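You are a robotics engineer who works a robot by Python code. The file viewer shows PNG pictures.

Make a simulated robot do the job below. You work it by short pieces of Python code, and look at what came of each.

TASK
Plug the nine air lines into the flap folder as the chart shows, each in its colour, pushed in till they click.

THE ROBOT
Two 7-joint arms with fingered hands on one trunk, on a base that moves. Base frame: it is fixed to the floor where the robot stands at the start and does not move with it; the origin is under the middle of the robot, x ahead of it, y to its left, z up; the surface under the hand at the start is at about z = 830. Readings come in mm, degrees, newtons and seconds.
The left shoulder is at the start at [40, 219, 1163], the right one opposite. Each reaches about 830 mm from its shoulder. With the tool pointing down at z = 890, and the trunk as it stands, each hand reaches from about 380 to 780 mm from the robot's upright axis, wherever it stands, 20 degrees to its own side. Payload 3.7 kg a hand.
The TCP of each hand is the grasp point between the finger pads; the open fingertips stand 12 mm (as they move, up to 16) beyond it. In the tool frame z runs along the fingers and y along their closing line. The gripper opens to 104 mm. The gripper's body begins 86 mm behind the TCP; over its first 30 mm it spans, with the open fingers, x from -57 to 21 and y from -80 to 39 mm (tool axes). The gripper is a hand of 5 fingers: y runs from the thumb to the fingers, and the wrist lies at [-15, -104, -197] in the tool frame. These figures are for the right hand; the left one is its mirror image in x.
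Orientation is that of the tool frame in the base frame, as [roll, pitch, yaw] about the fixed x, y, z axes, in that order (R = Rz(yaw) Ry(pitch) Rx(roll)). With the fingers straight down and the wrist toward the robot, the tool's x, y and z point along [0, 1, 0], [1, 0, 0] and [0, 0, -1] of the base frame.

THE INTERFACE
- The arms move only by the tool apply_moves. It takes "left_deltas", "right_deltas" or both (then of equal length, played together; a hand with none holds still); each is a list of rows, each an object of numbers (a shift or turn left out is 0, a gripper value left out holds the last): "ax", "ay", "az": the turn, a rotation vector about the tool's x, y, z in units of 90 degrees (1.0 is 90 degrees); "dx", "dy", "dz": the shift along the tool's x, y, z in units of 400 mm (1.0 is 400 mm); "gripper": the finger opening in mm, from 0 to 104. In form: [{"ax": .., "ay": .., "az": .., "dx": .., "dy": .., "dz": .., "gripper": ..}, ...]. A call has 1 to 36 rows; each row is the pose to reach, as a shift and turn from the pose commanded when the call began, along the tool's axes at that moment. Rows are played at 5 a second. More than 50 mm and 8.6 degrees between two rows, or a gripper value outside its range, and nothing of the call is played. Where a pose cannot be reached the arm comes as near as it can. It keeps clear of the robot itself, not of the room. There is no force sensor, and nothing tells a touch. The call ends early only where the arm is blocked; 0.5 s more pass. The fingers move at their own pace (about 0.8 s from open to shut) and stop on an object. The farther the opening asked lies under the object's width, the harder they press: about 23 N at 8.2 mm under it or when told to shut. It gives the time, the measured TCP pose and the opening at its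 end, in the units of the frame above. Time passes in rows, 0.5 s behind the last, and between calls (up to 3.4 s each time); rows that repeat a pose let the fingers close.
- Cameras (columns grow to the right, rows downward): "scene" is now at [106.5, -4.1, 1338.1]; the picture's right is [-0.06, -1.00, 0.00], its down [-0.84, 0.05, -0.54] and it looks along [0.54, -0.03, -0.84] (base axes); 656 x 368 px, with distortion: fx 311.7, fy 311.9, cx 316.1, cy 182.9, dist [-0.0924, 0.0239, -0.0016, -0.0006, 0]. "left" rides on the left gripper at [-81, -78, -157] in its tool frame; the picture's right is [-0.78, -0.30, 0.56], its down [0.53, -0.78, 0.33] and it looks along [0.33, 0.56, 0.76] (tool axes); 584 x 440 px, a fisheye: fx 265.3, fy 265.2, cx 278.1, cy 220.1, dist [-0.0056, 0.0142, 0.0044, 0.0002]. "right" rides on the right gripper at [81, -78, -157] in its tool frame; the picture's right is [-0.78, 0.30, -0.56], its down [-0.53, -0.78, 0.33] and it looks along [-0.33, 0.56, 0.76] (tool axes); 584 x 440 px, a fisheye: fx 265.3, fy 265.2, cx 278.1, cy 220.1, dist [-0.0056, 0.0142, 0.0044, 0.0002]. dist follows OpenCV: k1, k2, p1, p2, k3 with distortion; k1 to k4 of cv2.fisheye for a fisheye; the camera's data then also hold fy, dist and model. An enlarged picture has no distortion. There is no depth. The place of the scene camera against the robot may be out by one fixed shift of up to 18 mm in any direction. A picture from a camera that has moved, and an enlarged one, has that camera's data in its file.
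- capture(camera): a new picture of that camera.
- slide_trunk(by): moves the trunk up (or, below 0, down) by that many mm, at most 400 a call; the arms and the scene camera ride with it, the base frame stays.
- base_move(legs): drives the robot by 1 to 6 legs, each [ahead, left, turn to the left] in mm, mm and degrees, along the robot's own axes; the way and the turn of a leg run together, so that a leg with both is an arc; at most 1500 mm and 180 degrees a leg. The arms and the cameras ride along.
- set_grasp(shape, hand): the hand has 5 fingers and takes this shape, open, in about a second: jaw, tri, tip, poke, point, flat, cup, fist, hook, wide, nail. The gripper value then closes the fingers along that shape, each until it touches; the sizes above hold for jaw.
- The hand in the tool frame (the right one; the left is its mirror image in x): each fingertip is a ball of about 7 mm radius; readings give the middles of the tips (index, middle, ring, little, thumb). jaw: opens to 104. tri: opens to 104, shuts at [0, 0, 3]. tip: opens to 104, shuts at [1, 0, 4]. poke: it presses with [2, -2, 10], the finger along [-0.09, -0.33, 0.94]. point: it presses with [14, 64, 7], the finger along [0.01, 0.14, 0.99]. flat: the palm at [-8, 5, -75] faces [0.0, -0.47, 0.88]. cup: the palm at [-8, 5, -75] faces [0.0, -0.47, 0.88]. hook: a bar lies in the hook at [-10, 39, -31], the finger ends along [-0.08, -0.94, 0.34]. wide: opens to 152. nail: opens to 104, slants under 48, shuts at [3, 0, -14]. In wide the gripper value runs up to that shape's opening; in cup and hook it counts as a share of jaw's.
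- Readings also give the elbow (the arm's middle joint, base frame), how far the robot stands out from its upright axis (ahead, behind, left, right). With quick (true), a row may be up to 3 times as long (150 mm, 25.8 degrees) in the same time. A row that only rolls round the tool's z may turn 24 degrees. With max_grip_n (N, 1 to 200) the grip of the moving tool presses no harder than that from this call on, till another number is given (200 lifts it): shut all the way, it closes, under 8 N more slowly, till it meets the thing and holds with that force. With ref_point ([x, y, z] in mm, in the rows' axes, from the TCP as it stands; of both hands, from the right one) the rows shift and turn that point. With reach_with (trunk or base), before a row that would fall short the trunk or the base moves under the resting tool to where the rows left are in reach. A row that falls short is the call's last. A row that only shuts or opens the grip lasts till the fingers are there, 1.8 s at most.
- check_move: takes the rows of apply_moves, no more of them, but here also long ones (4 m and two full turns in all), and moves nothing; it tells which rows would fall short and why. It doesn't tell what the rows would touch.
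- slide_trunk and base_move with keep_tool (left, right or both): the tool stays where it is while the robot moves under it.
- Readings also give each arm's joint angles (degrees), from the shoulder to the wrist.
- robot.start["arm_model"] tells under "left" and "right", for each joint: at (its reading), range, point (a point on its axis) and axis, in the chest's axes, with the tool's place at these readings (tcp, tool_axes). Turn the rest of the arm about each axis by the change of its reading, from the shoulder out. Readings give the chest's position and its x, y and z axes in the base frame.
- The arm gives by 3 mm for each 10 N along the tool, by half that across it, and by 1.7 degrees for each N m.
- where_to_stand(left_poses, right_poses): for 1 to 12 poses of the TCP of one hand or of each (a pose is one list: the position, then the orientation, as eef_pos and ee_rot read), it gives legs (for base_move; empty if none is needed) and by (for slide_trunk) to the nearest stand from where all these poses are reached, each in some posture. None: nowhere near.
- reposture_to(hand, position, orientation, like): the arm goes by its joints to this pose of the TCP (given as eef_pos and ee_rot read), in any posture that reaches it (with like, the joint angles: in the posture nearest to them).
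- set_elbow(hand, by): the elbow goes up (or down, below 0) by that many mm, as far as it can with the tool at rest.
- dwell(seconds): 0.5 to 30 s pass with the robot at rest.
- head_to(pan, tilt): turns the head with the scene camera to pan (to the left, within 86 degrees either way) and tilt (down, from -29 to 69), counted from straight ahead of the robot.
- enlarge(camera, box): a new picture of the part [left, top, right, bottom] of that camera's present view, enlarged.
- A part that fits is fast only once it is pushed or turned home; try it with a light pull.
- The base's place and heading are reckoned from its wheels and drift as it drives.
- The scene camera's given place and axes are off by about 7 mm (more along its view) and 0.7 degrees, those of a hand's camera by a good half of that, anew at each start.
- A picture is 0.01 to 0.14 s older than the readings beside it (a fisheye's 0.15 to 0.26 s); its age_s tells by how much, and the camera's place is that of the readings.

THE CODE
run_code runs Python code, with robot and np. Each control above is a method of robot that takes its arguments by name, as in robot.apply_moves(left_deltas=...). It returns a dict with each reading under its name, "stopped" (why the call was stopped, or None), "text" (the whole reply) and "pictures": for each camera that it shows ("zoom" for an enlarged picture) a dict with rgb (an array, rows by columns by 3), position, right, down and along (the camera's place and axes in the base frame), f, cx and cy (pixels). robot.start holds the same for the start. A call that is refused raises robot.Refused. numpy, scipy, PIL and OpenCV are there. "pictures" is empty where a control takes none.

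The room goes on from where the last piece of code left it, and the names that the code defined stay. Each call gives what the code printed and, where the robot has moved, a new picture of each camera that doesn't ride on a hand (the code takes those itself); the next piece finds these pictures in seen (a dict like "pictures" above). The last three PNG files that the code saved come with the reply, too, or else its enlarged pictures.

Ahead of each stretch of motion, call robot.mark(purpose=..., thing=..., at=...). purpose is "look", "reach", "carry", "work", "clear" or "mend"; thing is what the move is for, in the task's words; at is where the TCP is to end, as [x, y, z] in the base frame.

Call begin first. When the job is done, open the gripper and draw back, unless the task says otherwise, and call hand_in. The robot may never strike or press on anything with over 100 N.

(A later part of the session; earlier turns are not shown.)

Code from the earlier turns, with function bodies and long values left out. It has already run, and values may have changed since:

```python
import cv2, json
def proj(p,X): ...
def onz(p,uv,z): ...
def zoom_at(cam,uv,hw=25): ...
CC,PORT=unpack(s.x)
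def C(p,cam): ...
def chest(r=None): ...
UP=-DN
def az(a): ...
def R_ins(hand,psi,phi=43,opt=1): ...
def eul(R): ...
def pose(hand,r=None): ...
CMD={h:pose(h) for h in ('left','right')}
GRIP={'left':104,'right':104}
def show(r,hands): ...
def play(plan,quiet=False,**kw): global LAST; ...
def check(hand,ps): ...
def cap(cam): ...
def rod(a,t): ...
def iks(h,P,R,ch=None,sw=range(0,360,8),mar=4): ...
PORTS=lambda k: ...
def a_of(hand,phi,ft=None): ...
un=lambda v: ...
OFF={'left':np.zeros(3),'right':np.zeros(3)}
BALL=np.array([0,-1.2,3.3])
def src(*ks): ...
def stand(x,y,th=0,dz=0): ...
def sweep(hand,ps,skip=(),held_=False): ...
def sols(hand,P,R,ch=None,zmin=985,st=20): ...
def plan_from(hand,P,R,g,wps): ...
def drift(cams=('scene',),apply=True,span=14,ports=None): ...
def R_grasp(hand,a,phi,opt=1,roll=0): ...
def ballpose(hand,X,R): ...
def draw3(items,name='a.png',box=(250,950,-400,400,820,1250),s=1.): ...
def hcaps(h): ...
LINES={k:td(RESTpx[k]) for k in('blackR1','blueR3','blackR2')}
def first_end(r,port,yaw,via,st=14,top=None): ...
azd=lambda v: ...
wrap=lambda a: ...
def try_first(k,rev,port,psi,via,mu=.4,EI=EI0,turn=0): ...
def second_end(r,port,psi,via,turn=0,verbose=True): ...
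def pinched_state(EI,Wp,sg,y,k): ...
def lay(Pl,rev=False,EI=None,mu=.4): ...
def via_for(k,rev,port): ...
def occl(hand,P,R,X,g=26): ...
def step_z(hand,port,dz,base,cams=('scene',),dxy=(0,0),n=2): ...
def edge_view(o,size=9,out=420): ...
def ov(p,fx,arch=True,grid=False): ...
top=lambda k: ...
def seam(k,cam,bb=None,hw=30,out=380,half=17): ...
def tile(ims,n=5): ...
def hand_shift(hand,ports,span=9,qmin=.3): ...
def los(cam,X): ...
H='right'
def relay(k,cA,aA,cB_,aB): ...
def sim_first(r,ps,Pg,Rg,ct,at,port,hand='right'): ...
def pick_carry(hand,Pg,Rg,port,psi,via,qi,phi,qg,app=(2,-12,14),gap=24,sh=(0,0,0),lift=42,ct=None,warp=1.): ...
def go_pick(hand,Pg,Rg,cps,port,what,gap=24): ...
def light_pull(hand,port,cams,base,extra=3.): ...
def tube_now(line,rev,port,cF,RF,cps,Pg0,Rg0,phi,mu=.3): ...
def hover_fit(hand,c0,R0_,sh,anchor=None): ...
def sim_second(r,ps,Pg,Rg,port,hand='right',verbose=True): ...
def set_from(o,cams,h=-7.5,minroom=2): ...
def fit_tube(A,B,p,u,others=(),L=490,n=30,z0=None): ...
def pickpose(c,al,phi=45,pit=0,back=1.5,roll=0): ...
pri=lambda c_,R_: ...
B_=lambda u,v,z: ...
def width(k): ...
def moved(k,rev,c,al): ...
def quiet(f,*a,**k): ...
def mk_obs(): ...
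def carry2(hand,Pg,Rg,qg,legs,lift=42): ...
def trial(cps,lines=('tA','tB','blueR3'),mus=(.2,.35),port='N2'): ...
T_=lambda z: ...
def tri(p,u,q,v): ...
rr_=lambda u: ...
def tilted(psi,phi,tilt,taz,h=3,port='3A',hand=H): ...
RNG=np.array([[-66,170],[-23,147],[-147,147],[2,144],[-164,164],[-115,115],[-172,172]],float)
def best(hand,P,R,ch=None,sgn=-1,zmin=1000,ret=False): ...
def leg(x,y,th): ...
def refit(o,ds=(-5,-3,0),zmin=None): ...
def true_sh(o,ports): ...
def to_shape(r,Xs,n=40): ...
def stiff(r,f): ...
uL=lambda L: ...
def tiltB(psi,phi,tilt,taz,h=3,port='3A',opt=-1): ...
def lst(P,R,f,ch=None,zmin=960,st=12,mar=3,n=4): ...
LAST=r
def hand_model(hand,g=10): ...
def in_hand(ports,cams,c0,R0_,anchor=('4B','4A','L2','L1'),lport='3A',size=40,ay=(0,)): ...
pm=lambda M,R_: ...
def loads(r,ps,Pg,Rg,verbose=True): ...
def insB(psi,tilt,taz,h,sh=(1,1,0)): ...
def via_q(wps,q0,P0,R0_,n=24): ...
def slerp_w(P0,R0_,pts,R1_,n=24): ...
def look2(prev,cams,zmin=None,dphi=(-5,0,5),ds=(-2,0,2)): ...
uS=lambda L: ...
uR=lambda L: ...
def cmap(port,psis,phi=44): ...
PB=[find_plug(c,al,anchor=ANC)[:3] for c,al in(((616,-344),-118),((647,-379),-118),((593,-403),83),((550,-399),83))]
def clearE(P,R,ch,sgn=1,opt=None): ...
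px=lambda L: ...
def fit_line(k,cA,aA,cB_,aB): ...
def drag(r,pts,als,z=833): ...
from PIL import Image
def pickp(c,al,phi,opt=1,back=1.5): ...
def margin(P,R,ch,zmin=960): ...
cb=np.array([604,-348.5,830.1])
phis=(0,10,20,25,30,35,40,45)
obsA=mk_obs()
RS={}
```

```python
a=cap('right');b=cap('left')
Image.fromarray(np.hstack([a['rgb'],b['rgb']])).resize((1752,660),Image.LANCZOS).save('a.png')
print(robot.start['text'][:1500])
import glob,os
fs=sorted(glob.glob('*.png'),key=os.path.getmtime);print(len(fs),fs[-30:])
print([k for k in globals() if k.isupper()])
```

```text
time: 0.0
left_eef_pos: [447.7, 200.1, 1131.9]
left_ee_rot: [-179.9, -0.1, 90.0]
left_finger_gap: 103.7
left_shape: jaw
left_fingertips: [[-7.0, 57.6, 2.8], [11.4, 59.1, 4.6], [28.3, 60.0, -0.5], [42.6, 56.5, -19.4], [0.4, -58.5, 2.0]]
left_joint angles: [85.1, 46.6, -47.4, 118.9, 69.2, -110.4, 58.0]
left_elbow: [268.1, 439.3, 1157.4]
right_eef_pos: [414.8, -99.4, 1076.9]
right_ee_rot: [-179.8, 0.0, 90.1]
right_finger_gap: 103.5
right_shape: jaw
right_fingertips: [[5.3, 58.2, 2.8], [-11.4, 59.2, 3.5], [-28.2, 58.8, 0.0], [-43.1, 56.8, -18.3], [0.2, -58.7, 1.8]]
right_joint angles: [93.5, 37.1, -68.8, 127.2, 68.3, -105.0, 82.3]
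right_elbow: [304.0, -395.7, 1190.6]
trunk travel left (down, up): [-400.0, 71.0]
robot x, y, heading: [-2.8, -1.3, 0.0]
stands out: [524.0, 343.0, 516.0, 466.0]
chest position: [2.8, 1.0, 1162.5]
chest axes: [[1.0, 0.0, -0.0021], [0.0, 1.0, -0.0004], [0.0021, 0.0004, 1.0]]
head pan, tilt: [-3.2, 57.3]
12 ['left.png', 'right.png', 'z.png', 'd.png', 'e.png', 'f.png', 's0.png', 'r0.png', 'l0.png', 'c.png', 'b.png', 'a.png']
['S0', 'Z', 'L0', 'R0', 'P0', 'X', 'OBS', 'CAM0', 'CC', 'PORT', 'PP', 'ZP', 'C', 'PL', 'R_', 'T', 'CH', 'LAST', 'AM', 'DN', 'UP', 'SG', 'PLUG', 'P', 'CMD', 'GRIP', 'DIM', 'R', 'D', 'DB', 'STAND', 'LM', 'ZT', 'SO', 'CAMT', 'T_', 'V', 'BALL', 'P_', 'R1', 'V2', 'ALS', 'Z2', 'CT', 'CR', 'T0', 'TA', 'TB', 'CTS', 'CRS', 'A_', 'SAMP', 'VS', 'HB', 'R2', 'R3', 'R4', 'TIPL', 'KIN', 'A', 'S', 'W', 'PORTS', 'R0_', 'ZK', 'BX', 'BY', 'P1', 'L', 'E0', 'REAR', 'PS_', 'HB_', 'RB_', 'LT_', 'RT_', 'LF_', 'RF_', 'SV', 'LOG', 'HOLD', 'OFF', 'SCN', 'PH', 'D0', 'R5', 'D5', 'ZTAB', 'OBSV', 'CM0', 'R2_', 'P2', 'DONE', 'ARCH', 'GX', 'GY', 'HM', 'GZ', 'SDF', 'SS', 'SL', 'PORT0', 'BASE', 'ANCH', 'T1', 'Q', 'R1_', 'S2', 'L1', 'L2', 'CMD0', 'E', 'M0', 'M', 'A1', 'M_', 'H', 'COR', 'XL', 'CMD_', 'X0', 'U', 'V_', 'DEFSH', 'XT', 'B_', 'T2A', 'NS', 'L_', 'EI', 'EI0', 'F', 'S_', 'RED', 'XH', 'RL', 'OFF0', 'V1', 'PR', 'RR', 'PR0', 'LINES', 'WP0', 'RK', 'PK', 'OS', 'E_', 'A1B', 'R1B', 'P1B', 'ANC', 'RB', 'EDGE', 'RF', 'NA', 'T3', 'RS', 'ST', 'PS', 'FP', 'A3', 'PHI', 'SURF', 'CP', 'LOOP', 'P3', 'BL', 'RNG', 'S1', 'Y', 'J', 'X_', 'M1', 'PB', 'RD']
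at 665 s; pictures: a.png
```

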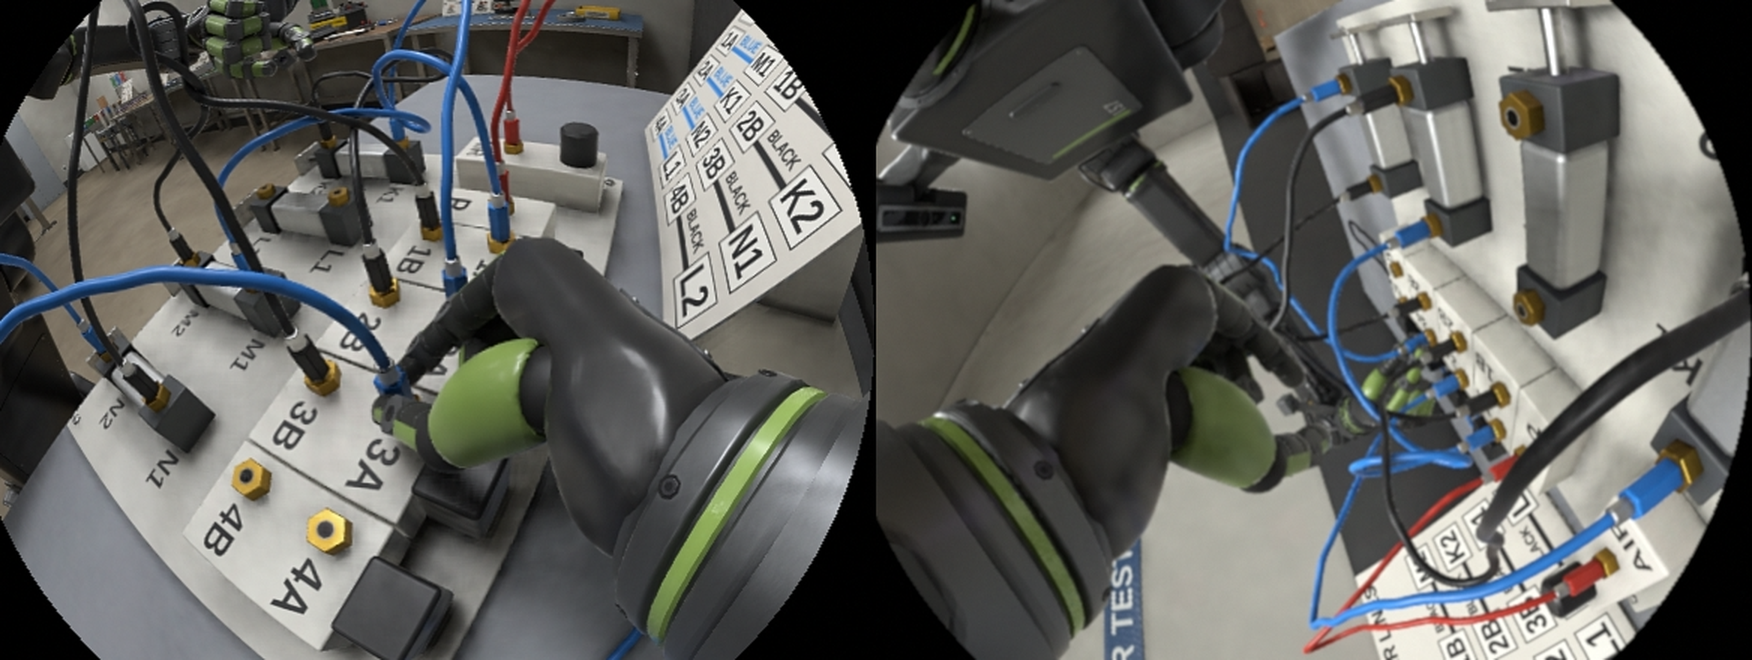

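```python
b=cap('left');pb=C(b,'left');im=cv2.resize(b['rgb'],None,fx=2.5,fy=2.5,interpolation=cv2.INTER_CUBIC)
im=np.clip((im/255.)**.6*255,0,255).astype(np.uint8)
c,Ac=chest();print(c,pb['position'])
def ln(a,b_,col):
    X=c+np.linspace(a,b_,30)@Ac.T;uv=proj(pb,X)*2.5;cv2.polylines(im,[uv.astype(np.int32)],False,col,1,cv2.LINE_AA)
for x,col in((60,(255,0,0)),(100,(0,255,0))):
    for y in(-120,0,120): ln(np.array([x,y,-250.]),np.array([x,y,50.]),col)
    for z in(-250,-150,-50,50): ln(np.array([x,-120.,z]),np.array([x,120.,z]),col)
Image.fromarray(im).save('a.png')
for y in (-203,-150,-100,-50,0):
    for th in (15,25,35,45):
        x=199+.218*y-(102 if y==-203 else 100);print((round(x),y,th),[[int(margin(*pickp(cb,-124,p),stand(x,y,th,dz))[0]) for p in (20,25,30,35,40)] for dz in(-40,8,60)])
```

```text
[  53.9 -201.2 1176.7] [287.86 237.52 997.69]
(53, -203, 15) [[7, 0, 0, 0, 0], [0, 0, 0, 0, 0], [0, 0, 0, 0, 0]]
(53, -203, 25) [[14, 12, 7, 0, 0], [17, 12, 6, 0, 0], [18, 9, 0, 0, 0]]
(53, -203, 35) [[17, 15, 11, 8, 5], [22, 17, 15, 9, 5], [24, 20, 15, 9, 0]]
(53, -203, 45) [[20, 18, 16, 13, 10], [21, 21, 17, 14, 11], [28, 24, 20, 16, 12]]
(66, -150, 15) [[11, 7, 0, 0, 0], [11, 4, 0, 0, 0], [0, 0, 0, 0, 0]]
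(66, -150, 25) [[16, 12, 9, 6, 2], [18, 16, 10, 6, 0], [20, 16, 10, 0, 0]]
(66, -150, 35) [[19, 17, 15, 12, 9], [21, 18, 14, 13, 10], [25, 20, 18, 13, 8]]
(66, -150, 45) [[22, 20, 19, 17, 15], [20, 19, 18, 15, 13], [28, 24, 20, 19, 14]]
(77, -100, 15) [[12, 7, 4, 0, 0], [14, 10, 2, 0, 0], [13, 0, 0, 0, 0]]
(77, -100, 25) [[17, 14, 12, 9, 5], [18, 14, 12, 10, 5], [19, 17, 13, 7, 0]]
(77, -100, 35) [[20, 19, 18, 15, 13], [19, 18, 16, 14, 12], [24, 20, 19, 15, 12]]
(77, -100, 45) [[30, 25, 20, 19, 18], [23, 22, 20, 18, 16], [27, 24, 20, 19, 15]]
(88, -50, 15) [[12, 10, 7, 3, 0], [14, 11, 7, 0, 0], [14, 8, 0, 0, 0]]
(88, -50, 25) [[18, 17, 15, 12, 9], [17, 15, 13, 12, 9], [19, 18, 14, 10, 0]]
(88, -50, 35) [[21, 19, 18, 17, 16], [21, 20, 19, 17, 14], [23, 19, 19, 16, 14]]
(88, -50, 45) [[31, 28, 25, 20, 19], [31, 23, 22, 21, 19], [25, 22, 23, 19, 16]]
(99, 0, 15) [[14, 12, 9, 6, 2], [13, 12, 9, 3, 0], [14, 9, 0, 0, 0]]
(99, 0, 25) [[18, 17, 16, 15, 12], [18, 17, 15, 13, 10], [20, 18, 16, 12, 6]]
(99, 0, 35) [[21, 20, 19, 18, 16], [23, 22, 21, 19, 17], [21, 22, 19, 16, 14]]
(99, 0, 45) [[31, 29, 27, 23, 21], [32, 26, 21, 20, 18], [28, 25, 22, 20, 18]]
at 665 s; pictures: a.png
```

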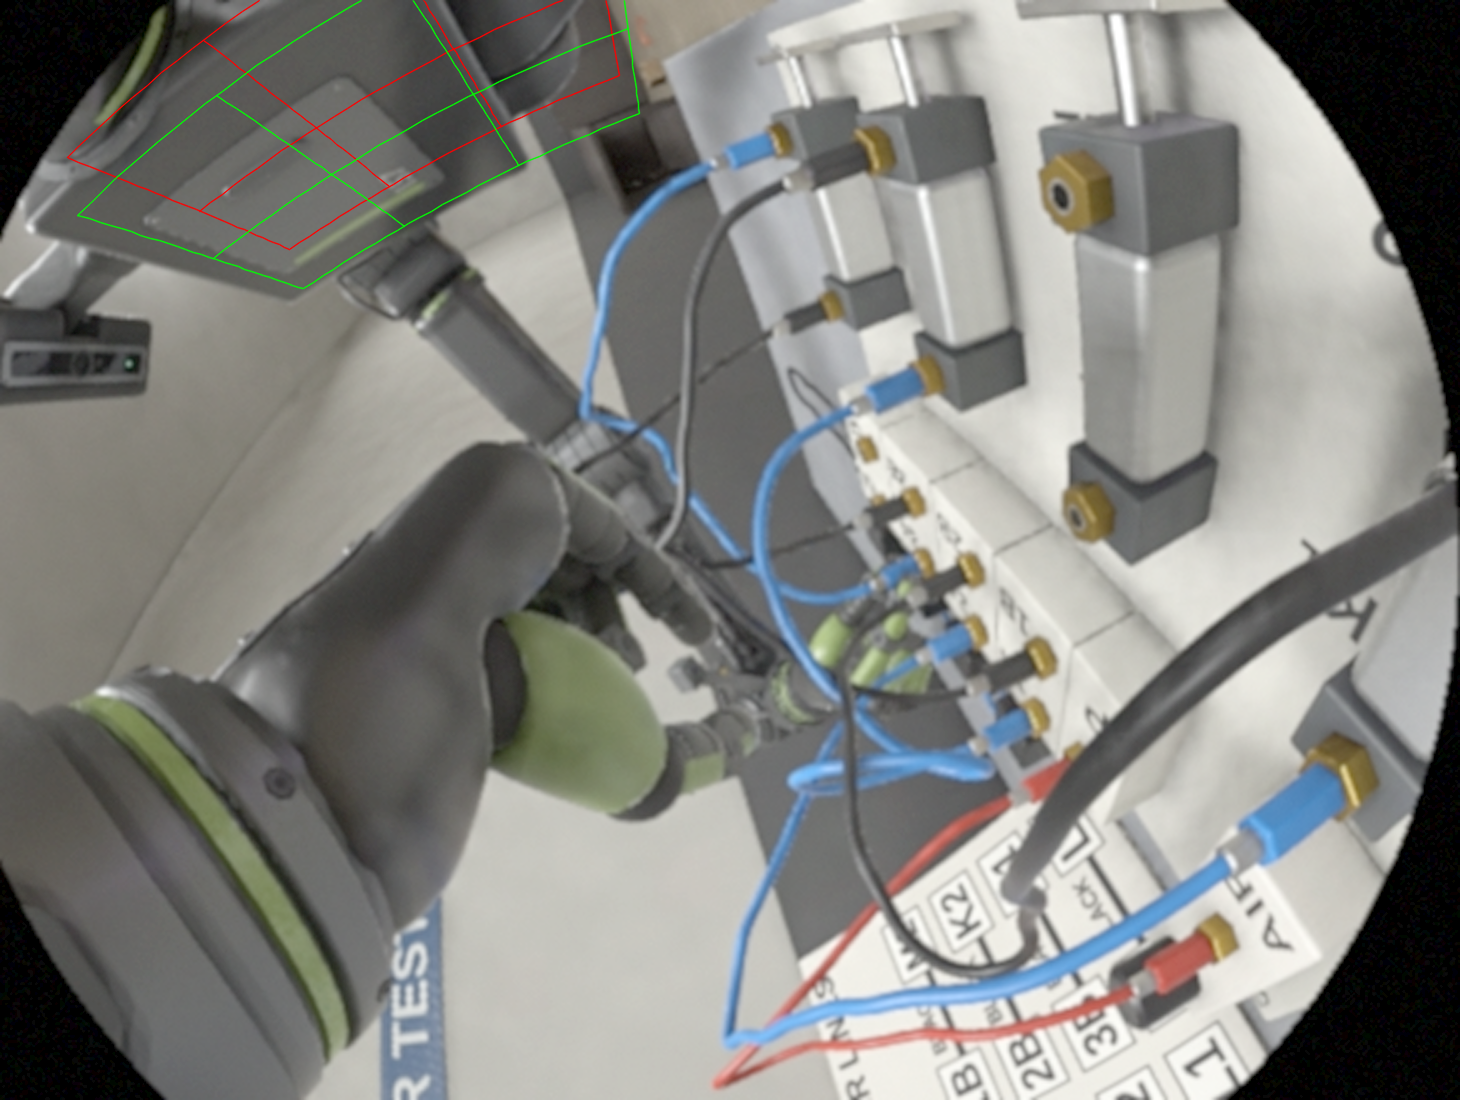

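```python
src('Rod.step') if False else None
import inspect
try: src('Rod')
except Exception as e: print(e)
def fly(r,keys,st=12,n=3,log=None):
    """keys: (centre, azimuth, pitch down) of the held plug"""
    r=r.copy();a00=azd(-r.R0[:,0]);p0=np.degrees(np.arcsin(r.R0[2,0]));Rb=rod(UP,np.radians(-a00))@r.R0;Rb=rod(np.array([0,1.,0]),np.radians(-p0))@Rb
    K=np.array([np.r_[r.P0-r.R0[:,0]*22.8,a00,p0]]+[np.r_[k[0],k[1],k[2]] for k in keys],float);K[0,3]+=360*np.round((K[1,3]-K[0,3])/360)
    s=np.r_[0,np.cumsum(np.maximum(np.linalg.norm(np.diff(K[:,:3],axis=0),axis=1),2.5*np.abs(np.diff(K[:,3:],axis=0)).max(1)))];out=[]
    for t in np.arange(st,s[-1]+st,st):
        k=np.array([np.interp(t,s,K[:,i]) for i in range(5)]);R=rod(UP,np.radians(k[3]))@rod(np.array([0,1.,0]),np.radians(k[4]))@Rb
        r.step(k[:3]+R[:,0]*22.8,R,n=n);M=r.moment()[1];y=az(k[3]+90);out.append(np.r_[k,r.X[25],r.X[:,2].min(),M@y/1000,M@np.cross(y,-R[:,0])/1000,M@R[:,0]/1000])
    r.step(n=10);return r,np.array(out)
np.set_printoptions(linewidth=200,suppress=True)
r0=lay(LINES['blueR2'],True);r0.obs=obsA
r1,o=fly(r0,[((604,-348,900),-124,0),((590,-340,1050),-124,0),((580,-340,1200),-124,0)])
print(o[::2].round().astype(int))
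draw3([(r1.X,(0,0,255),1)]+[(np.c_[LINES[k][:,:2],np.full(len(LINES[k]),830)],(0,0,0),2) for k in('blueR2','blackR1')],box=(200,900,-750,300,820,1250));
```

```text
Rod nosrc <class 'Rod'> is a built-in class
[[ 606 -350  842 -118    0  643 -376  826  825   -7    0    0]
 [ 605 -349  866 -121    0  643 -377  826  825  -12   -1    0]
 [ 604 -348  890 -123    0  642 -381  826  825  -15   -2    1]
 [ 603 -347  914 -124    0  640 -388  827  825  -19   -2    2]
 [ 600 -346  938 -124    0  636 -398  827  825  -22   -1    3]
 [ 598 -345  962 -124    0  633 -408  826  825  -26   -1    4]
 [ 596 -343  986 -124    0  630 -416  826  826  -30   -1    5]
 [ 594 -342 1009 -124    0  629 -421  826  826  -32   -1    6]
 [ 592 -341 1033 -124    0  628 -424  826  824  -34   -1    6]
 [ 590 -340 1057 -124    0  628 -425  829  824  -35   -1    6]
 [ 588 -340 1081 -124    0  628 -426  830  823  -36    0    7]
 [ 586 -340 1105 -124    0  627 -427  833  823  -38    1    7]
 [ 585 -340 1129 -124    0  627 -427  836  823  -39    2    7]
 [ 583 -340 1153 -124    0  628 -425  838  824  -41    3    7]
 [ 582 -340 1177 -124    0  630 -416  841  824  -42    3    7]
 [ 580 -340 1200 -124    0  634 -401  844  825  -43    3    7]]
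at 665 s; pictures: a.png
```

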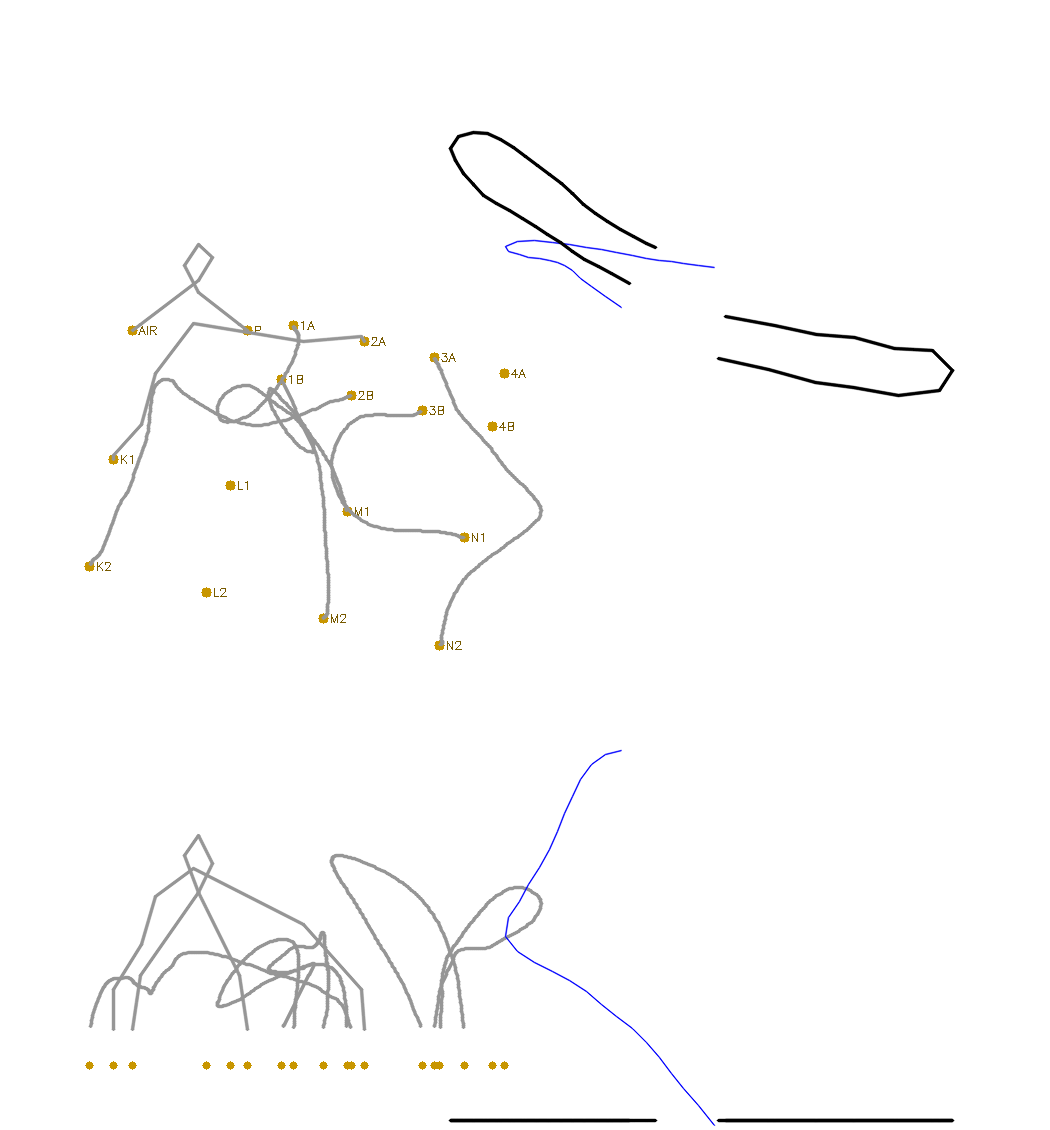

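```python
als=(-124,-135,-145,-155,-165,-180)
for phi in (30,40):
    print('phi',phi,als)
    for c_ in ((604,-348),(580,-345),(560,-335),(530,-330),(500,-325),(450,-330)):
        print(c_,[[int(margin(*pickp(np.r_[c_,830.1],a_,phi),stand(53.9,-201.2,15.6,dz))[0]) for a_ in als] for dz in (8,-80)])
print('L1');cmap('L1',range(-45,31,15),phi=44);cmap('L1',range(-45,31,15),phi=34);cmap('L1',range(-45,31,15),phi=26)
```

```text
phi 30 (-124, -135, -145, -155, -165, -180)
(604, -348) [[0, 0, 0, 0, 0, 26], [0, 0, 0, 4, 13, 25]]
(580, -345) [[0, 0, 0, 13, 21, 32], [4, 6, 9, 15, 20, 31]]
(560, -335) [[9, 12, 16, 21, 28, 38], [8, 11, 13, 19, 24, 32]]
(530, -330) [[15, 19, 23, 26, 33, 41], [12, 16, 21, 23, 30, 38]]
(500, -325) [[22, 22, 27, 33, 35, 46], [18, 18, 23, 29, 32, 40]]
(450, -330) [[27, 29, 31, 36, 42, 43], [22, 25, 27, 32, 37, 37]]
phi 40 (-124, -135, -145, -155, -165, -180)
(604, -348) [[0, 0, 0, 0, 0, 0], [0, 0, 0, 0, 0, 8]]
(580, -345) [[0, 0, 0, 0, 0, 15], [0, 0, 0, 0, 5, 19]]
(560, -335) [[0, 0, 0, 0, 10, 25], [0, 0, 2, 7, 14, 24]]
(530, -330) [[7, 8, 11, 16, 22, 32], [4, 7, 11, 14, 21, 31]]
(500, -325) [[14, 16, 18, 23, 27, 35], [11, 12, 16, 20, 25, 33]]
(450, -330) [[20, 21, 25, 30, 32, 43], [17, 18, 22, 27, 30, 39]]
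L1
L1           -45  -30  -15    0   15   30
A hard        28   27   27   27   27   27
A plugs       56   62   67   36   30   44
A arch        28   44   39   15   -6  -32
A q6>0         0    3    8   10    3   12
B hard        29   28   28   28   28   28
B plugs       43   40   53   59   43   38
B arch       -14    0   25   55   38   21
B q6>0         0    0    0    0    0    0
L1           -45  -30  -15    0   15   30
A hard        26   25   25   24   24   24
A plugs       53   61   61   27   16   27
A arch        25   43   41   11  -14  -29
A q6>0         0    0    3    4    0    0
B hard        20   20   22   25   25   26
B plugs       18   18   38   54   33   29
B arch       -30  -10   23   57   37   23
B q6>0         0    0    0    0    0    0
L1           -45  -30  -15    0   15   30
A hard        24   23   22   10   18   20
A plugs       48   60   50   27   16   24
A arch        25   43   40    7  -22  -30
A q6>0         0    0    0    0    0    0
B hard         9    9   13   21   23   19
B plugs        0    1   29   53   31   21
B arch       -31  -13   24   58   36   25
B q6>0         0    0    0    0    0    0
at 665 s; pictures: none, as the robot has not moved
```

```python
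s=cap('scene');ps_=C(s,'scene')
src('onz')
for uv in ((607,217),(612,205),(655,125),(318,155),(826,335),(1240,292)): print(uv,np.round(onz(ps_,np.array(uv)/2.,823.4 if uv[0]!=826 else 830)))
for psi in (20,40,56):
    r=RS[psi,.4]
    for p2 in (-15,0):
        r2=second_end(r,'L1',p2,[np.array([480,-330,1010.]),np.array([350,-200,1120.]),np.array([300,-30,1100.]),np.array([330,70,1000.])])
    RS['2',psi]=r2
draw3([(RS['2',p].X,c,1) for p,c in((20,(0,0,255)),(40,(0,160,0)),(56,(255,0,0)))]+[(RS[p,.4].X,c,1) for p,c in((20,(0,0,255)),(40,(0,160,0)),(56,(255,0,0)))],box=(200,900,-550,300,820,1250));
```

```text
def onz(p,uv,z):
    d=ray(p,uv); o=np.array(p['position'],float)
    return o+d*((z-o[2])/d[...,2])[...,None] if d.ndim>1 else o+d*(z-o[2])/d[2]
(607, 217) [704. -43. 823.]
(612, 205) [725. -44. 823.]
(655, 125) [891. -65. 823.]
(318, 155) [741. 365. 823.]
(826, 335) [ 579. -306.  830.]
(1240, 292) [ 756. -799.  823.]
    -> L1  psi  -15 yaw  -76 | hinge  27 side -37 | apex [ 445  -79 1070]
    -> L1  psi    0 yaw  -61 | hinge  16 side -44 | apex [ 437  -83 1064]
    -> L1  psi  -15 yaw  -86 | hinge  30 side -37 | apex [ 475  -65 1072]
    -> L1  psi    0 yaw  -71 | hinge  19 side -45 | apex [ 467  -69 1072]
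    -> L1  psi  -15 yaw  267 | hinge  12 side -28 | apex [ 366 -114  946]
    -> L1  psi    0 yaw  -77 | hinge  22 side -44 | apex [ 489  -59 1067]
at 665 s; pictures: a.png
```

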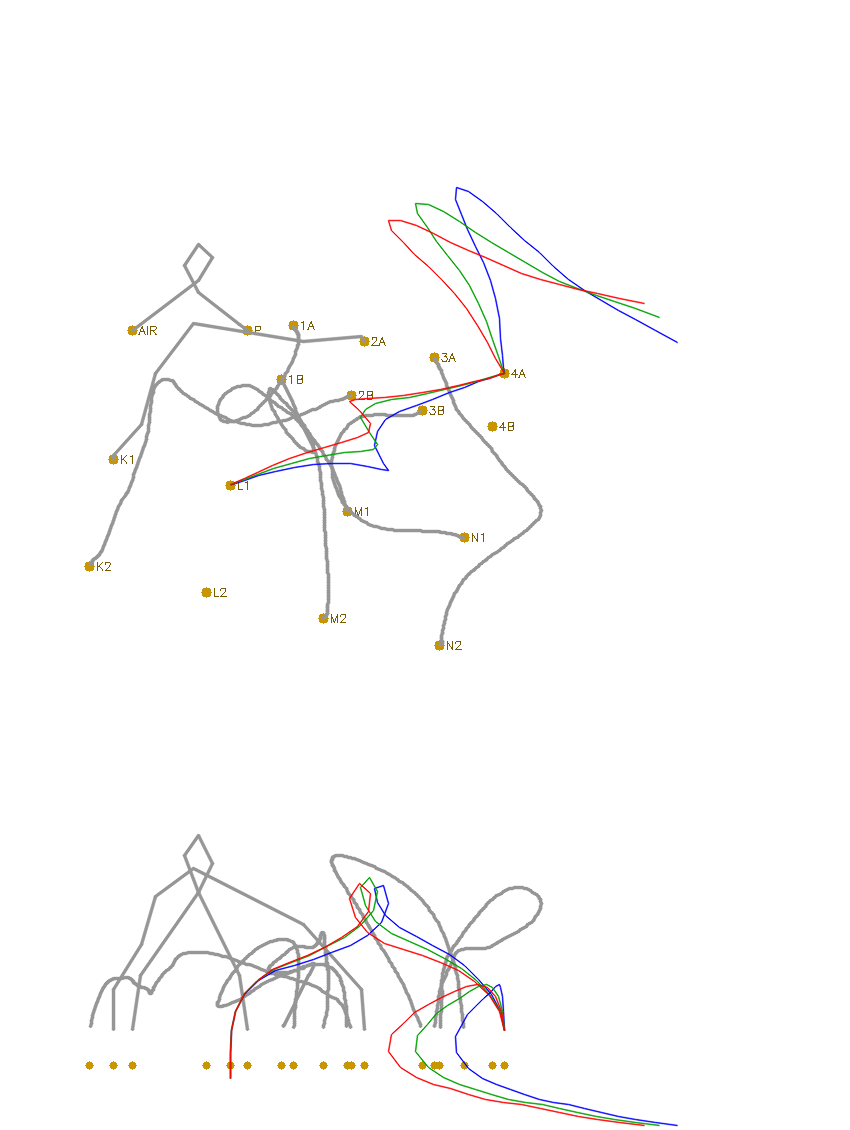

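```python
def mg(P,R,ch,sgn=0,zmin=990):
    S=[(min((q-RNG[:,0]).min(),(RNG[:,1]-q).min()),q,E) for q,E in iks(H,P,R,ch,sw=range(0,360,10),mar=2) if E[2]>zmin and (sgn==0 or q[5]*sgn>0) and q[2]<40]
    return max(S,key=lambda s:s[0]) if S else (0,None,None)
for y in (-203,-160,-110):
    for th in (40,50,60):
        for dz in (10,55):
            x=199+.218*y-104;ch=stand(x,y,th,dz)
            print((round(x),y,th,dz),'pick',[int(mg(*pickp(cb,-124,p),ch,1)[0]) for p in (35,40,45)],'4A',[int(mg(*tiltB(p,36,0,0,h=h_,port='4A',opt=1),ch,1)[0]) for p in (25,35,45,55) for h_ in (20,-14)],'far',[int(mg(*pickp(np.array(c_),a_,36),ch,1)[0]) for c_,a_ in(((580,-350,830),-116),((605,-335,830),-105),((635,-335,830),-100))])
ch=stand(60,-160,50,55)
print(mg(*pickp(cb,-124,40),ch,1));print(mg(*tiltB(45,36,0,0,h=0,port='4A',opt=1),ch,1))
```

```text
(51, -203, 40, 10) pick [13, 9, 3] 4A [2, 6, 8, 11, 14, 17, 21, 24] far [13, 12, 8]
(51, -203, 40, 55) pick [13, 7, 0] 4A [7, 12, 13, 17, 18, 23, 25, 29] far [18, 13, 9]
(51, -203, 50, 10) pick [14, 13, 8] 4A [0, 3, 5, 8, 11, 14, 17, 20] far [17, 13, 13]
(51, -203, 50, 55) pick [19, 14, 9] 4A [5, 9, 10, 14, 16, 20, 22, 26] far [19, 17, 14]
(51, -203, 60, 10) pick [16, 12, 11] 4A [0, 3, 4, 8, 10, 14, 16, 20] far [14, 16, 12]
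(51, -203, 60, 55) pick [22, 17, 15] 4A [4, 9, 9, 14, 15, 19, 21, 25] far [22, 19, 19]
(60, -160, 40, 10) pick [14, 9, 6] 4A [2, 6, 8, 11, 14, 17, 20, 24] far [14, 11, 10]
(60, -160, 40, 55) pick [15, 11, 5] 4A [7, 12, 13, 17, 18, 23, 25, 29] far [16, 16, 11]
(60, -160, 50, 10) pick [14, 14, 9] 4A [0, 4, 6, 10, 12, 15, 18, 21] far [17, 14, 10]
(60, -160, 50, 55) pick [20, 15, 12] 4A [6, 10, 11, 15, 17, 21, 23, 27] far [20, 17, 17]
(60, -160, 60, 10) pick [24, 12, 12] 4A [0, 5, 7, 10, 13, 16, 19, 22] far [29, 13, 13]
(60, -160, 60, 55) pick [22, 18, 17] 4A [6, 11, 12, 16, 17, 21, 23, 27] far [22, 20, 21]
(71, -110, 40, 10) pick [13, 11, 8] 4A [4, 7, 10, 13, 16, 19, 22, 25] far [15, 12, 12]
(71, -110, 40, 55) pick [16, 14, 8] 4A [9, 13, 14, 19, 20, 24, 26, 30] far [17, 16, 15]
(71, -110, 50, 10) pick [14, 12, 10] 4A [4, 7, 9, 13, 15, 19, 21, 24] far [12, 15, 12]
(71, -110, 50, 55) pick [20, 16, 14] 4A [9, 13, 14, 18, 20, 24, 25, 29] far [20, 18, 18]
(71, -110, 60, 10) pick [27, 20, 13] 4A [6, 10, 12, 15, 17, 20, 22, 26] far [33, 28, 21]
(71, -110, 60, 55) pick [22, 22, 18] 4A [11, 15, 16, 20, 22, 26, 27, 31] far [27, 21, 23]
(np.float64(15.382145292791563), array([  66.97,   66.93, -118.09,   48.34,  -46.85,   99.62,   66.03]), array([ 551.44, -359.11, 1160.12]))
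(np.float64(19.60122162570714), array([-38.15, 120.71, -53.  , 124.4 ,  75.54,  63.47, -79.39]), array([ 532.36, -375.65, 1332.83]))
at 665 s; pictures: none, as the robot has not moved
```

```python
P,R=CMD[H];print(P.round(1),pose(H)[0],OFF[H],GRIP)
f=un(R[:,2]*[1,1,0]);P1=P.copy()
Pe=P-f*30+[0,-22,62]
rel=[(P1,R,24),(P1,R,24)]+plan_from(H,P1,R,24,[(P1-f*20+[0,0,12],R,24,25),(Pe,R,24)])
print(check(H,rel));sweep(H,rel,skip=('3A',));sweep(H,rel[2:])
for t in (0,.33,.66,1):
    ch=stand(53+18*t,-203+93*t,15.6+39.4*t,50);print(t);m=mg(Pe,R,ch,1);print('  R',int(m[0]),None if m[1] is None else (m[1].round(),m[2].round()))
    S=[(q,E) for q,E in iks('left',*CMD['left'],ch,sw=range(0,360,20),mar=6) if E[2]>1020 and q[5]>0];print('  L',len(S),S[len(S)//2][0].round() if S else None)
ch=stand(71,-110,55,50)
sols(H,*pickp(cb,-124,42),ch);print();sols(H,*tiltB(45,40,0,0,h=0,port='4A',opt=1),ch)
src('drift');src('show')
```

```text
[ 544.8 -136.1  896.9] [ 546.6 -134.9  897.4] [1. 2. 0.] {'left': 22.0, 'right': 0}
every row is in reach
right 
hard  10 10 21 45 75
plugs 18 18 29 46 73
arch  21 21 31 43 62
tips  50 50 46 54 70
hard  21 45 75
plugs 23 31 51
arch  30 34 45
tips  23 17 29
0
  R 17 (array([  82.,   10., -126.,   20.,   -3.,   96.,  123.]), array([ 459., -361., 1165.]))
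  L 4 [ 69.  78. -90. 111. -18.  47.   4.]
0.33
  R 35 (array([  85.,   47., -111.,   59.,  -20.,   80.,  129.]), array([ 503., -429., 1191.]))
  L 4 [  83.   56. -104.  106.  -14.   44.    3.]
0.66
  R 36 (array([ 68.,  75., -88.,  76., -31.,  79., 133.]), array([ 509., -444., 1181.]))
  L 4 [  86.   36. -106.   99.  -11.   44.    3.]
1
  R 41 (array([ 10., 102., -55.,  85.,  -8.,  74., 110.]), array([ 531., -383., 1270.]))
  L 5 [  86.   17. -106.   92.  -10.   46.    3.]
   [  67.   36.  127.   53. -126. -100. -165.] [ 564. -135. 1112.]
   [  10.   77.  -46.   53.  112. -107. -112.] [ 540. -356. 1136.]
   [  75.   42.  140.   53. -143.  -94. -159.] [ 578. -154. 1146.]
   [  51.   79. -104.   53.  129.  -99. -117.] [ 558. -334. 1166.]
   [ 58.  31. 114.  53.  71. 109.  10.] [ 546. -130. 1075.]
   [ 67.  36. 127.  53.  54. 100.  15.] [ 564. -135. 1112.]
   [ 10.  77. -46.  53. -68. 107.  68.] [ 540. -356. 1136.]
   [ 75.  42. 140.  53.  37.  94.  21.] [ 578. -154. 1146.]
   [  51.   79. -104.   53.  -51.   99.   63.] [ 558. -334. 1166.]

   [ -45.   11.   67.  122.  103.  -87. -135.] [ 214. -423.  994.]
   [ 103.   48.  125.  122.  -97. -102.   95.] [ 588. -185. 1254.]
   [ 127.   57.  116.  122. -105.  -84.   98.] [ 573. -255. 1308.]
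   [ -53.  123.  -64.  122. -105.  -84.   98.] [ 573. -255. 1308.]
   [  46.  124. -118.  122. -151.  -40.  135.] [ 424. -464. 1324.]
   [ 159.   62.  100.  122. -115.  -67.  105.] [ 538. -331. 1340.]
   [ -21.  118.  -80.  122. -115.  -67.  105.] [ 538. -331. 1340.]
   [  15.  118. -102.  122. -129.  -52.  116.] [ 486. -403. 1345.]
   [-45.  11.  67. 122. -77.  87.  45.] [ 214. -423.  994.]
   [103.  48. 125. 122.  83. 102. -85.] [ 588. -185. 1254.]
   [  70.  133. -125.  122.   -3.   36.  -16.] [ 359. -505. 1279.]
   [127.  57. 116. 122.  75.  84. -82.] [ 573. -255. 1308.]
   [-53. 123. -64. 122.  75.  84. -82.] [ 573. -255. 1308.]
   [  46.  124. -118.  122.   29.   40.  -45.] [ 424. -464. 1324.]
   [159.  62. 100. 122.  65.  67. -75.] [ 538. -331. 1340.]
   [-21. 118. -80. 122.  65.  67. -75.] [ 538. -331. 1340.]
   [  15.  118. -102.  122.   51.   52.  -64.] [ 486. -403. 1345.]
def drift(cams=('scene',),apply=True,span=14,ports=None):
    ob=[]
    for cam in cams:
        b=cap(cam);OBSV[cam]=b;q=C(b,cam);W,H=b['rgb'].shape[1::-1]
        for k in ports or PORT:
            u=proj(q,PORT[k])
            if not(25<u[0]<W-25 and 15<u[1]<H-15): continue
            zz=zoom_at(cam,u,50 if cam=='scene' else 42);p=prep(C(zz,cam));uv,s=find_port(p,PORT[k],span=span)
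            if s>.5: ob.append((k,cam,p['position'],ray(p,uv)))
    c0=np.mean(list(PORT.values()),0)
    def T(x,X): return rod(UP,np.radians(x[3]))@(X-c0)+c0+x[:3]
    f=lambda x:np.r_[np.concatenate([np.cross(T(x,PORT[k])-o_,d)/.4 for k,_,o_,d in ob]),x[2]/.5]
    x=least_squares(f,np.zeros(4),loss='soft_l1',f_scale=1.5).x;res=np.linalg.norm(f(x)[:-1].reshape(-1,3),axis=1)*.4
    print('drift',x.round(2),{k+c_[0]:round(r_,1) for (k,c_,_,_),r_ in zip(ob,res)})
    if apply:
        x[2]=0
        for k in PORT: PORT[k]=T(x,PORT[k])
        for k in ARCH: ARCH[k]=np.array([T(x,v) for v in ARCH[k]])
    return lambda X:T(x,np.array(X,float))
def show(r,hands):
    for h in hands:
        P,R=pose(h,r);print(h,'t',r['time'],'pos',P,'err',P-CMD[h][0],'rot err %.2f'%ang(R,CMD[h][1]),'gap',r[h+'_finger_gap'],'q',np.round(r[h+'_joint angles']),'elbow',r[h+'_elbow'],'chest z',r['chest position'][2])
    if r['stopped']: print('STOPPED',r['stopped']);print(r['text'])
at 665 s; pictures: scene
```

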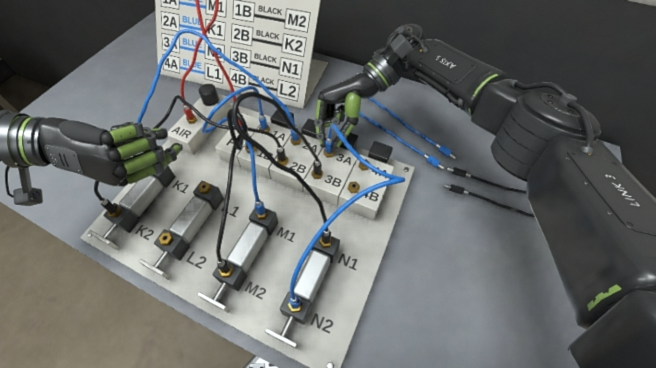

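```python
robot.mark(purpose='clear',thing='blue air line plug in port 3A',at=[float(v) for v in Pe])
r=play({H:rel})
ref_chart=cap('scene')
print(seam if False else '')
Image.fromarray(np.hstack([zoom_at('scene',proj(C(ref_chart,'scene'),PORTS('3A')),40)['rgb']])).save('a.png')
```

```text
right t 666.8 pos [ 575.  -159.9  959.1] err [ 0.26 -0.03  0.2 ] rot err 0.28 gap 27.1 q [ 78.  18. -80.  33. -45.  96. 139.] elbow [462.0, -401.7, 1117.3] chest z 1176.7
at 667 s; pictures: scene, a.png
```

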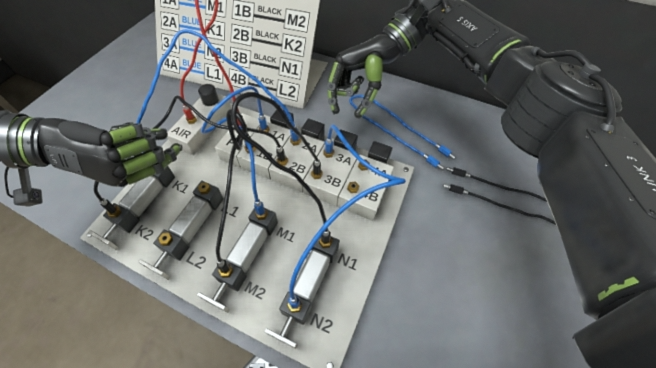

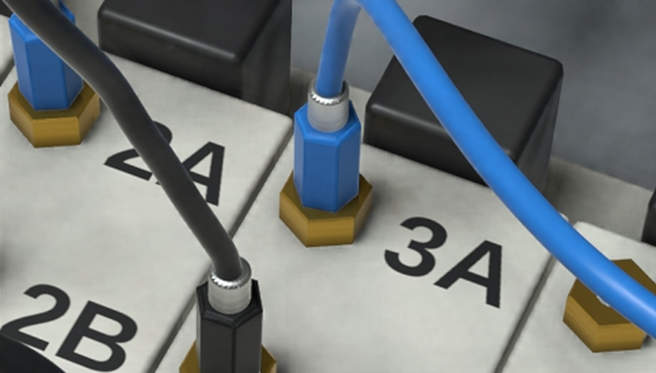

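```python
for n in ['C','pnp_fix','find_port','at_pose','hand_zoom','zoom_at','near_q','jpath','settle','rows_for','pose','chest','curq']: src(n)
print(CC, PORTS('4A'),PORT['4A'],LAST['trunk travel left (down, up)'])
```

```text
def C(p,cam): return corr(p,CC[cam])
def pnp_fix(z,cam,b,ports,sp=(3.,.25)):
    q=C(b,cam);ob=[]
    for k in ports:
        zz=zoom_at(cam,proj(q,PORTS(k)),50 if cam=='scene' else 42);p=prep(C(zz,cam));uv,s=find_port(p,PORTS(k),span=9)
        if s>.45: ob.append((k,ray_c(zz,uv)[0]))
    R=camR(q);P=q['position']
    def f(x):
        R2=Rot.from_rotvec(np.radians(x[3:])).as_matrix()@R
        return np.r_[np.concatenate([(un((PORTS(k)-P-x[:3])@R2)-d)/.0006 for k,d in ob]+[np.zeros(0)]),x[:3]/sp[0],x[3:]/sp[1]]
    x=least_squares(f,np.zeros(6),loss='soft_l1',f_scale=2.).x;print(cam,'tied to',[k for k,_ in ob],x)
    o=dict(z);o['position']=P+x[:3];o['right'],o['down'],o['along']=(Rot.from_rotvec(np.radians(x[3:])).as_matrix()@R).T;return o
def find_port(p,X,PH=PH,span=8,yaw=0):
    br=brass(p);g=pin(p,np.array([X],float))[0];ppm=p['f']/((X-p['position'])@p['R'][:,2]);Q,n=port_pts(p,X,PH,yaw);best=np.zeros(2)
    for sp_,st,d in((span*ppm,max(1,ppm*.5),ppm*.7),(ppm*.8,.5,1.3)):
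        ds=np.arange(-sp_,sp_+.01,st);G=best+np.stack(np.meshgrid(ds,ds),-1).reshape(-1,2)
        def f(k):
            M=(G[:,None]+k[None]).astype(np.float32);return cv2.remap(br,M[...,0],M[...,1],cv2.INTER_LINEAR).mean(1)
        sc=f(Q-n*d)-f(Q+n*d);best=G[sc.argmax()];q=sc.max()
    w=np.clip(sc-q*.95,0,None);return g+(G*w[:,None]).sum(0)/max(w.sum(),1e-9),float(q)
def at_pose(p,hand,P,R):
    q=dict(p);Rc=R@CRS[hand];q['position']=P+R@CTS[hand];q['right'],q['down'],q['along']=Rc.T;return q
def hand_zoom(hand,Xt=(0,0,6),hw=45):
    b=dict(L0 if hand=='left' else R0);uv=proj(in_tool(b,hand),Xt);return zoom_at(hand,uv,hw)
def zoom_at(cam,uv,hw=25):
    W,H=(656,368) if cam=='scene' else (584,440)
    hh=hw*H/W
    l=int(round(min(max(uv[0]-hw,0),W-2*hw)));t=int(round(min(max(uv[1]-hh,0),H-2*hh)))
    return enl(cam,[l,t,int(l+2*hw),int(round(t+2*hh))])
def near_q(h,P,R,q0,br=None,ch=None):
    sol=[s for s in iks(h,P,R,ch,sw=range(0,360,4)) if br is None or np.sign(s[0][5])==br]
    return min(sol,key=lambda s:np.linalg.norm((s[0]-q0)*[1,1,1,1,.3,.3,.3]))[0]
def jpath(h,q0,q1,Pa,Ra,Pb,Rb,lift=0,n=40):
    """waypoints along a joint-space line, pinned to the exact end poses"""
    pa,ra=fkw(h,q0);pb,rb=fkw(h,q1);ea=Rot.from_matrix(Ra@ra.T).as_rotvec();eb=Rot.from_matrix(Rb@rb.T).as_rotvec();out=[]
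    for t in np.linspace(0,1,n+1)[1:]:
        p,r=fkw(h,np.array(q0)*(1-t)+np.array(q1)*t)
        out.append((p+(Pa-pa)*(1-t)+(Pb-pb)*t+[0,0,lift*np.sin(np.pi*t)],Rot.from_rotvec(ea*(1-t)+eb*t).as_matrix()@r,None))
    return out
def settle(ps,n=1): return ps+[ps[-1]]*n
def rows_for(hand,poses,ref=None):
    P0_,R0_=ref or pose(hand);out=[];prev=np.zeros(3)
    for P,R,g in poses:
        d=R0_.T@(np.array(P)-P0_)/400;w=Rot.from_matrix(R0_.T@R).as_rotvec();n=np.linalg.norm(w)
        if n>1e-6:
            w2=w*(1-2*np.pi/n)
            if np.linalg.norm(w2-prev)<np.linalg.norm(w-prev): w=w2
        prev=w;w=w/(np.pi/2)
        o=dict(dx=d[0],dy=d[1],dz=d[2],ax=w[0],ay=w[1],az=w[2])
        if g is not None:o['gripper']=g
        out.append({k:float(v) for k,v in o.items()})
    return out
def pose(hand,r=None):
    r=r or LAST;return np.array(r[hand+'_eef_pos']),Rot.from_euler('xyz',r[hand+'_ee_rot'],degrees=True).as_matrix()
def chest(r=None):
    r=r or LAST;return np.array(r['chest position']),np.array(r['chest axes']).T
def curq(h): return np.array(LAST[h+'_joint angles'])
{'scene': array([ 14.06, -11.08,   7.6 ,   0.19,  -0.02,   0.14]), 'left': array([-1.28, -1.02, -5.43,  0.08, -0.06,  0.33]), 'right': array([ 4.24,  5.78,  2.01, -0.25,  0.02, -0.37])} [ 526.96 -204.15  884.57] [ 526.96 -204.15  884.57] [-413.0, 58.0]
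at 667 s; pictures: none, as the robot has not moved
```

```python
robot.mark(purpose='reach',thing='last blue air line plug (stand for it and port 4A)',at=[604.,-348.,835.])
lg=leg(70,-112,50);print(lg)
r=robot.base_move(legs=[lg],keep_tool='both');LAST=r;print(r['robot x, y, heading'],r['stopped']);show(r,['left','right'])
if not r['stopped']:
    r=robot.slide_trunk(by=42,keep_tool='both');LAST=r;show(r,['left','right'])
    r=robot.head_to(pan=-62,tilt=58);LAST=r;print(r['text'][:900])
```

```text
[64.77590172401112, 68.27915568350573, 34.4]
[67.5, -113.1, 49.5] None
left t 672.7 pos [ 403.5   70.7 1017.9] err [ 3.5 -9.3 -2.1] rot err 1.61 gap 23.7 q [ 55.  19. -58.  99. -62.  65.  44.] elbow [30.9, 312.2, 1009.3] chest z 1176.9
right t 672.7 pos [ 573.3 -165.5  959.4] err [-1.44 -5.63  0.5 ] rot err 0.81 gap 27.1 q [ 56.  96. -78.  86. -26.  80. 131.] elbow [494.4, -438.7, 1186.0] chest z 1176.9
left t 674.1 pos [ 403.5   70.8 1017.5] err [ 3.5 -9.2 -2.5] rot err 1.70 gap 23.7 q [ 51.  19. -60.  97. -63.  65.  39.] elbow [19.1, 303.6, 1033.2] chest z 1217.7
right t 674.1 pos [ 574.4 -164.2  958.6] err [-0.34 -4.33 -0.3 ] rot err 0.74 gap 27.1 q [ 53.  92. -82.  83. -24.  77. 125.] elbow [506.2, -429.0, 1216.1] chest z 1217.7
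time: 675.8
left_eef_pos: [403.6, 70.9, 1017.8]
left_ee_rot: [-179.1, -69.8, -32.5]
left_finger_gap: 23.7
left_shape: tip
left_fingertips: [[0.1, 17.8, 4.5], [9.7, -3.9, -47.1], [24.9, -7.1, -55.9], [36.1, -7.1, -60.8], [0.9, -18.8, 2.5]]
left_joint angles: [50.8, 19.3, -59.9, 96.6, -63.1, 65.1, 38.7]
left_elbow: [19.1, 303.6, 1033.2]
right_eef_pos: [574.2, -165.2, 959.0]
right_ee_rot: [178.0, -47.4, 178.5]
right_finger_gap: 27.1
right_shape: tip
right_fingertips: [[1.2, 19.8, 4.2], [-9.2, -4.6, -48.5], [-25.2, -6.5, -55.7], [-37.7, -8.1, -61.8], [-0.2, -20.2, 3.6]]
right_joint angles: [53.4, 92.5, -81.8, 83.3, -24.2, 77.2, 124.7]
right_elbow: [506.2, -429.0, 1216.1]
trunk travel left (down, up): [-456.0, 15.0]
robot x, y, heading: [67.5, -113.1, 49.5]
stands out: [494.0, 302.0, 377.0, 664.0]
chest position: [72.1, -110.6, 1217.7]
chest axes: [[0.6528, 0.7575, -0.0015], [-0.7575, 0.6528,
at 676 s; pictures: scene
```

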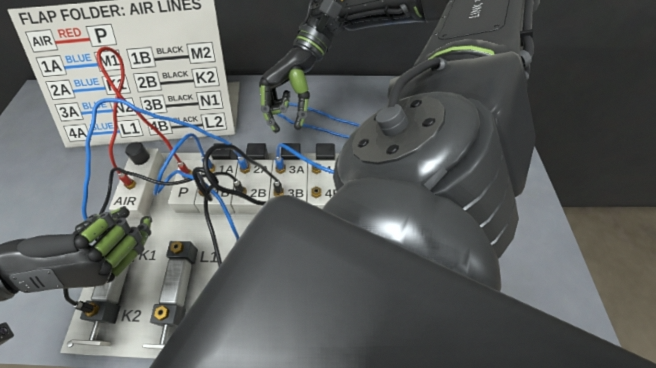

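```python
for h in ('left','right'): CMD[h]=pose(h)
BASE=np.array(LAST['robot x, y, heading'])
a=cap('right');b=cap('left')
Image.fromarray(np.hstack([a['rgb'],b['rgb']])).resize((1752,660),Image.LANCZOS).save('a.png')
print(OFF)
T=drift(('right',),apply=False,ports=['4A','4B','L1','L2'])
T=drift(('left',),apply=False,ports=['4A','4B','L1','L2'])
T=drift(('scene',),apply=False,ports=['4A','4B','L1','L2'],span=22)
T=drift(('left','right'),apply=False,ports=['4A','4B','L1','L2'])
```

```text
{'left': array([-1.05,  0.6 ,  1.2 ]), 'right': array([1., 2., 0.])}
drift [ 1.1  -4.14 -0.06 -0.61] {'4Ar': np.float64(0.0), '4Br': np.float64(0.0), 'L1r': np.float64(0.0), 'L2r': np.float64(0.1)}
drift [-0.86 -6.45  0.16 -0.7 ] {'4Bl': np.float64(0.2), 'L1l': np.float64(0.1)}
drift [-3.98 -4.9  -0.12 -0.66] {'4As': np.float64(0.1), '4Bs': np.float64(0.0), 'L1s': np.float64(0.1), 'L2s': np.float64(0.0)}
drift [ 0.74 -4.38  0.03 -0.62] {'4Bl': np.float64(2.6), 'L1l': np.float64(2.4), '4Ar': np.float64(0.4), '4Br': np.float64(0.5), 'L1r': np.float64(0.4), 'L2r': np.float64(0.4)}
at 676 s; pictures: a.png
```

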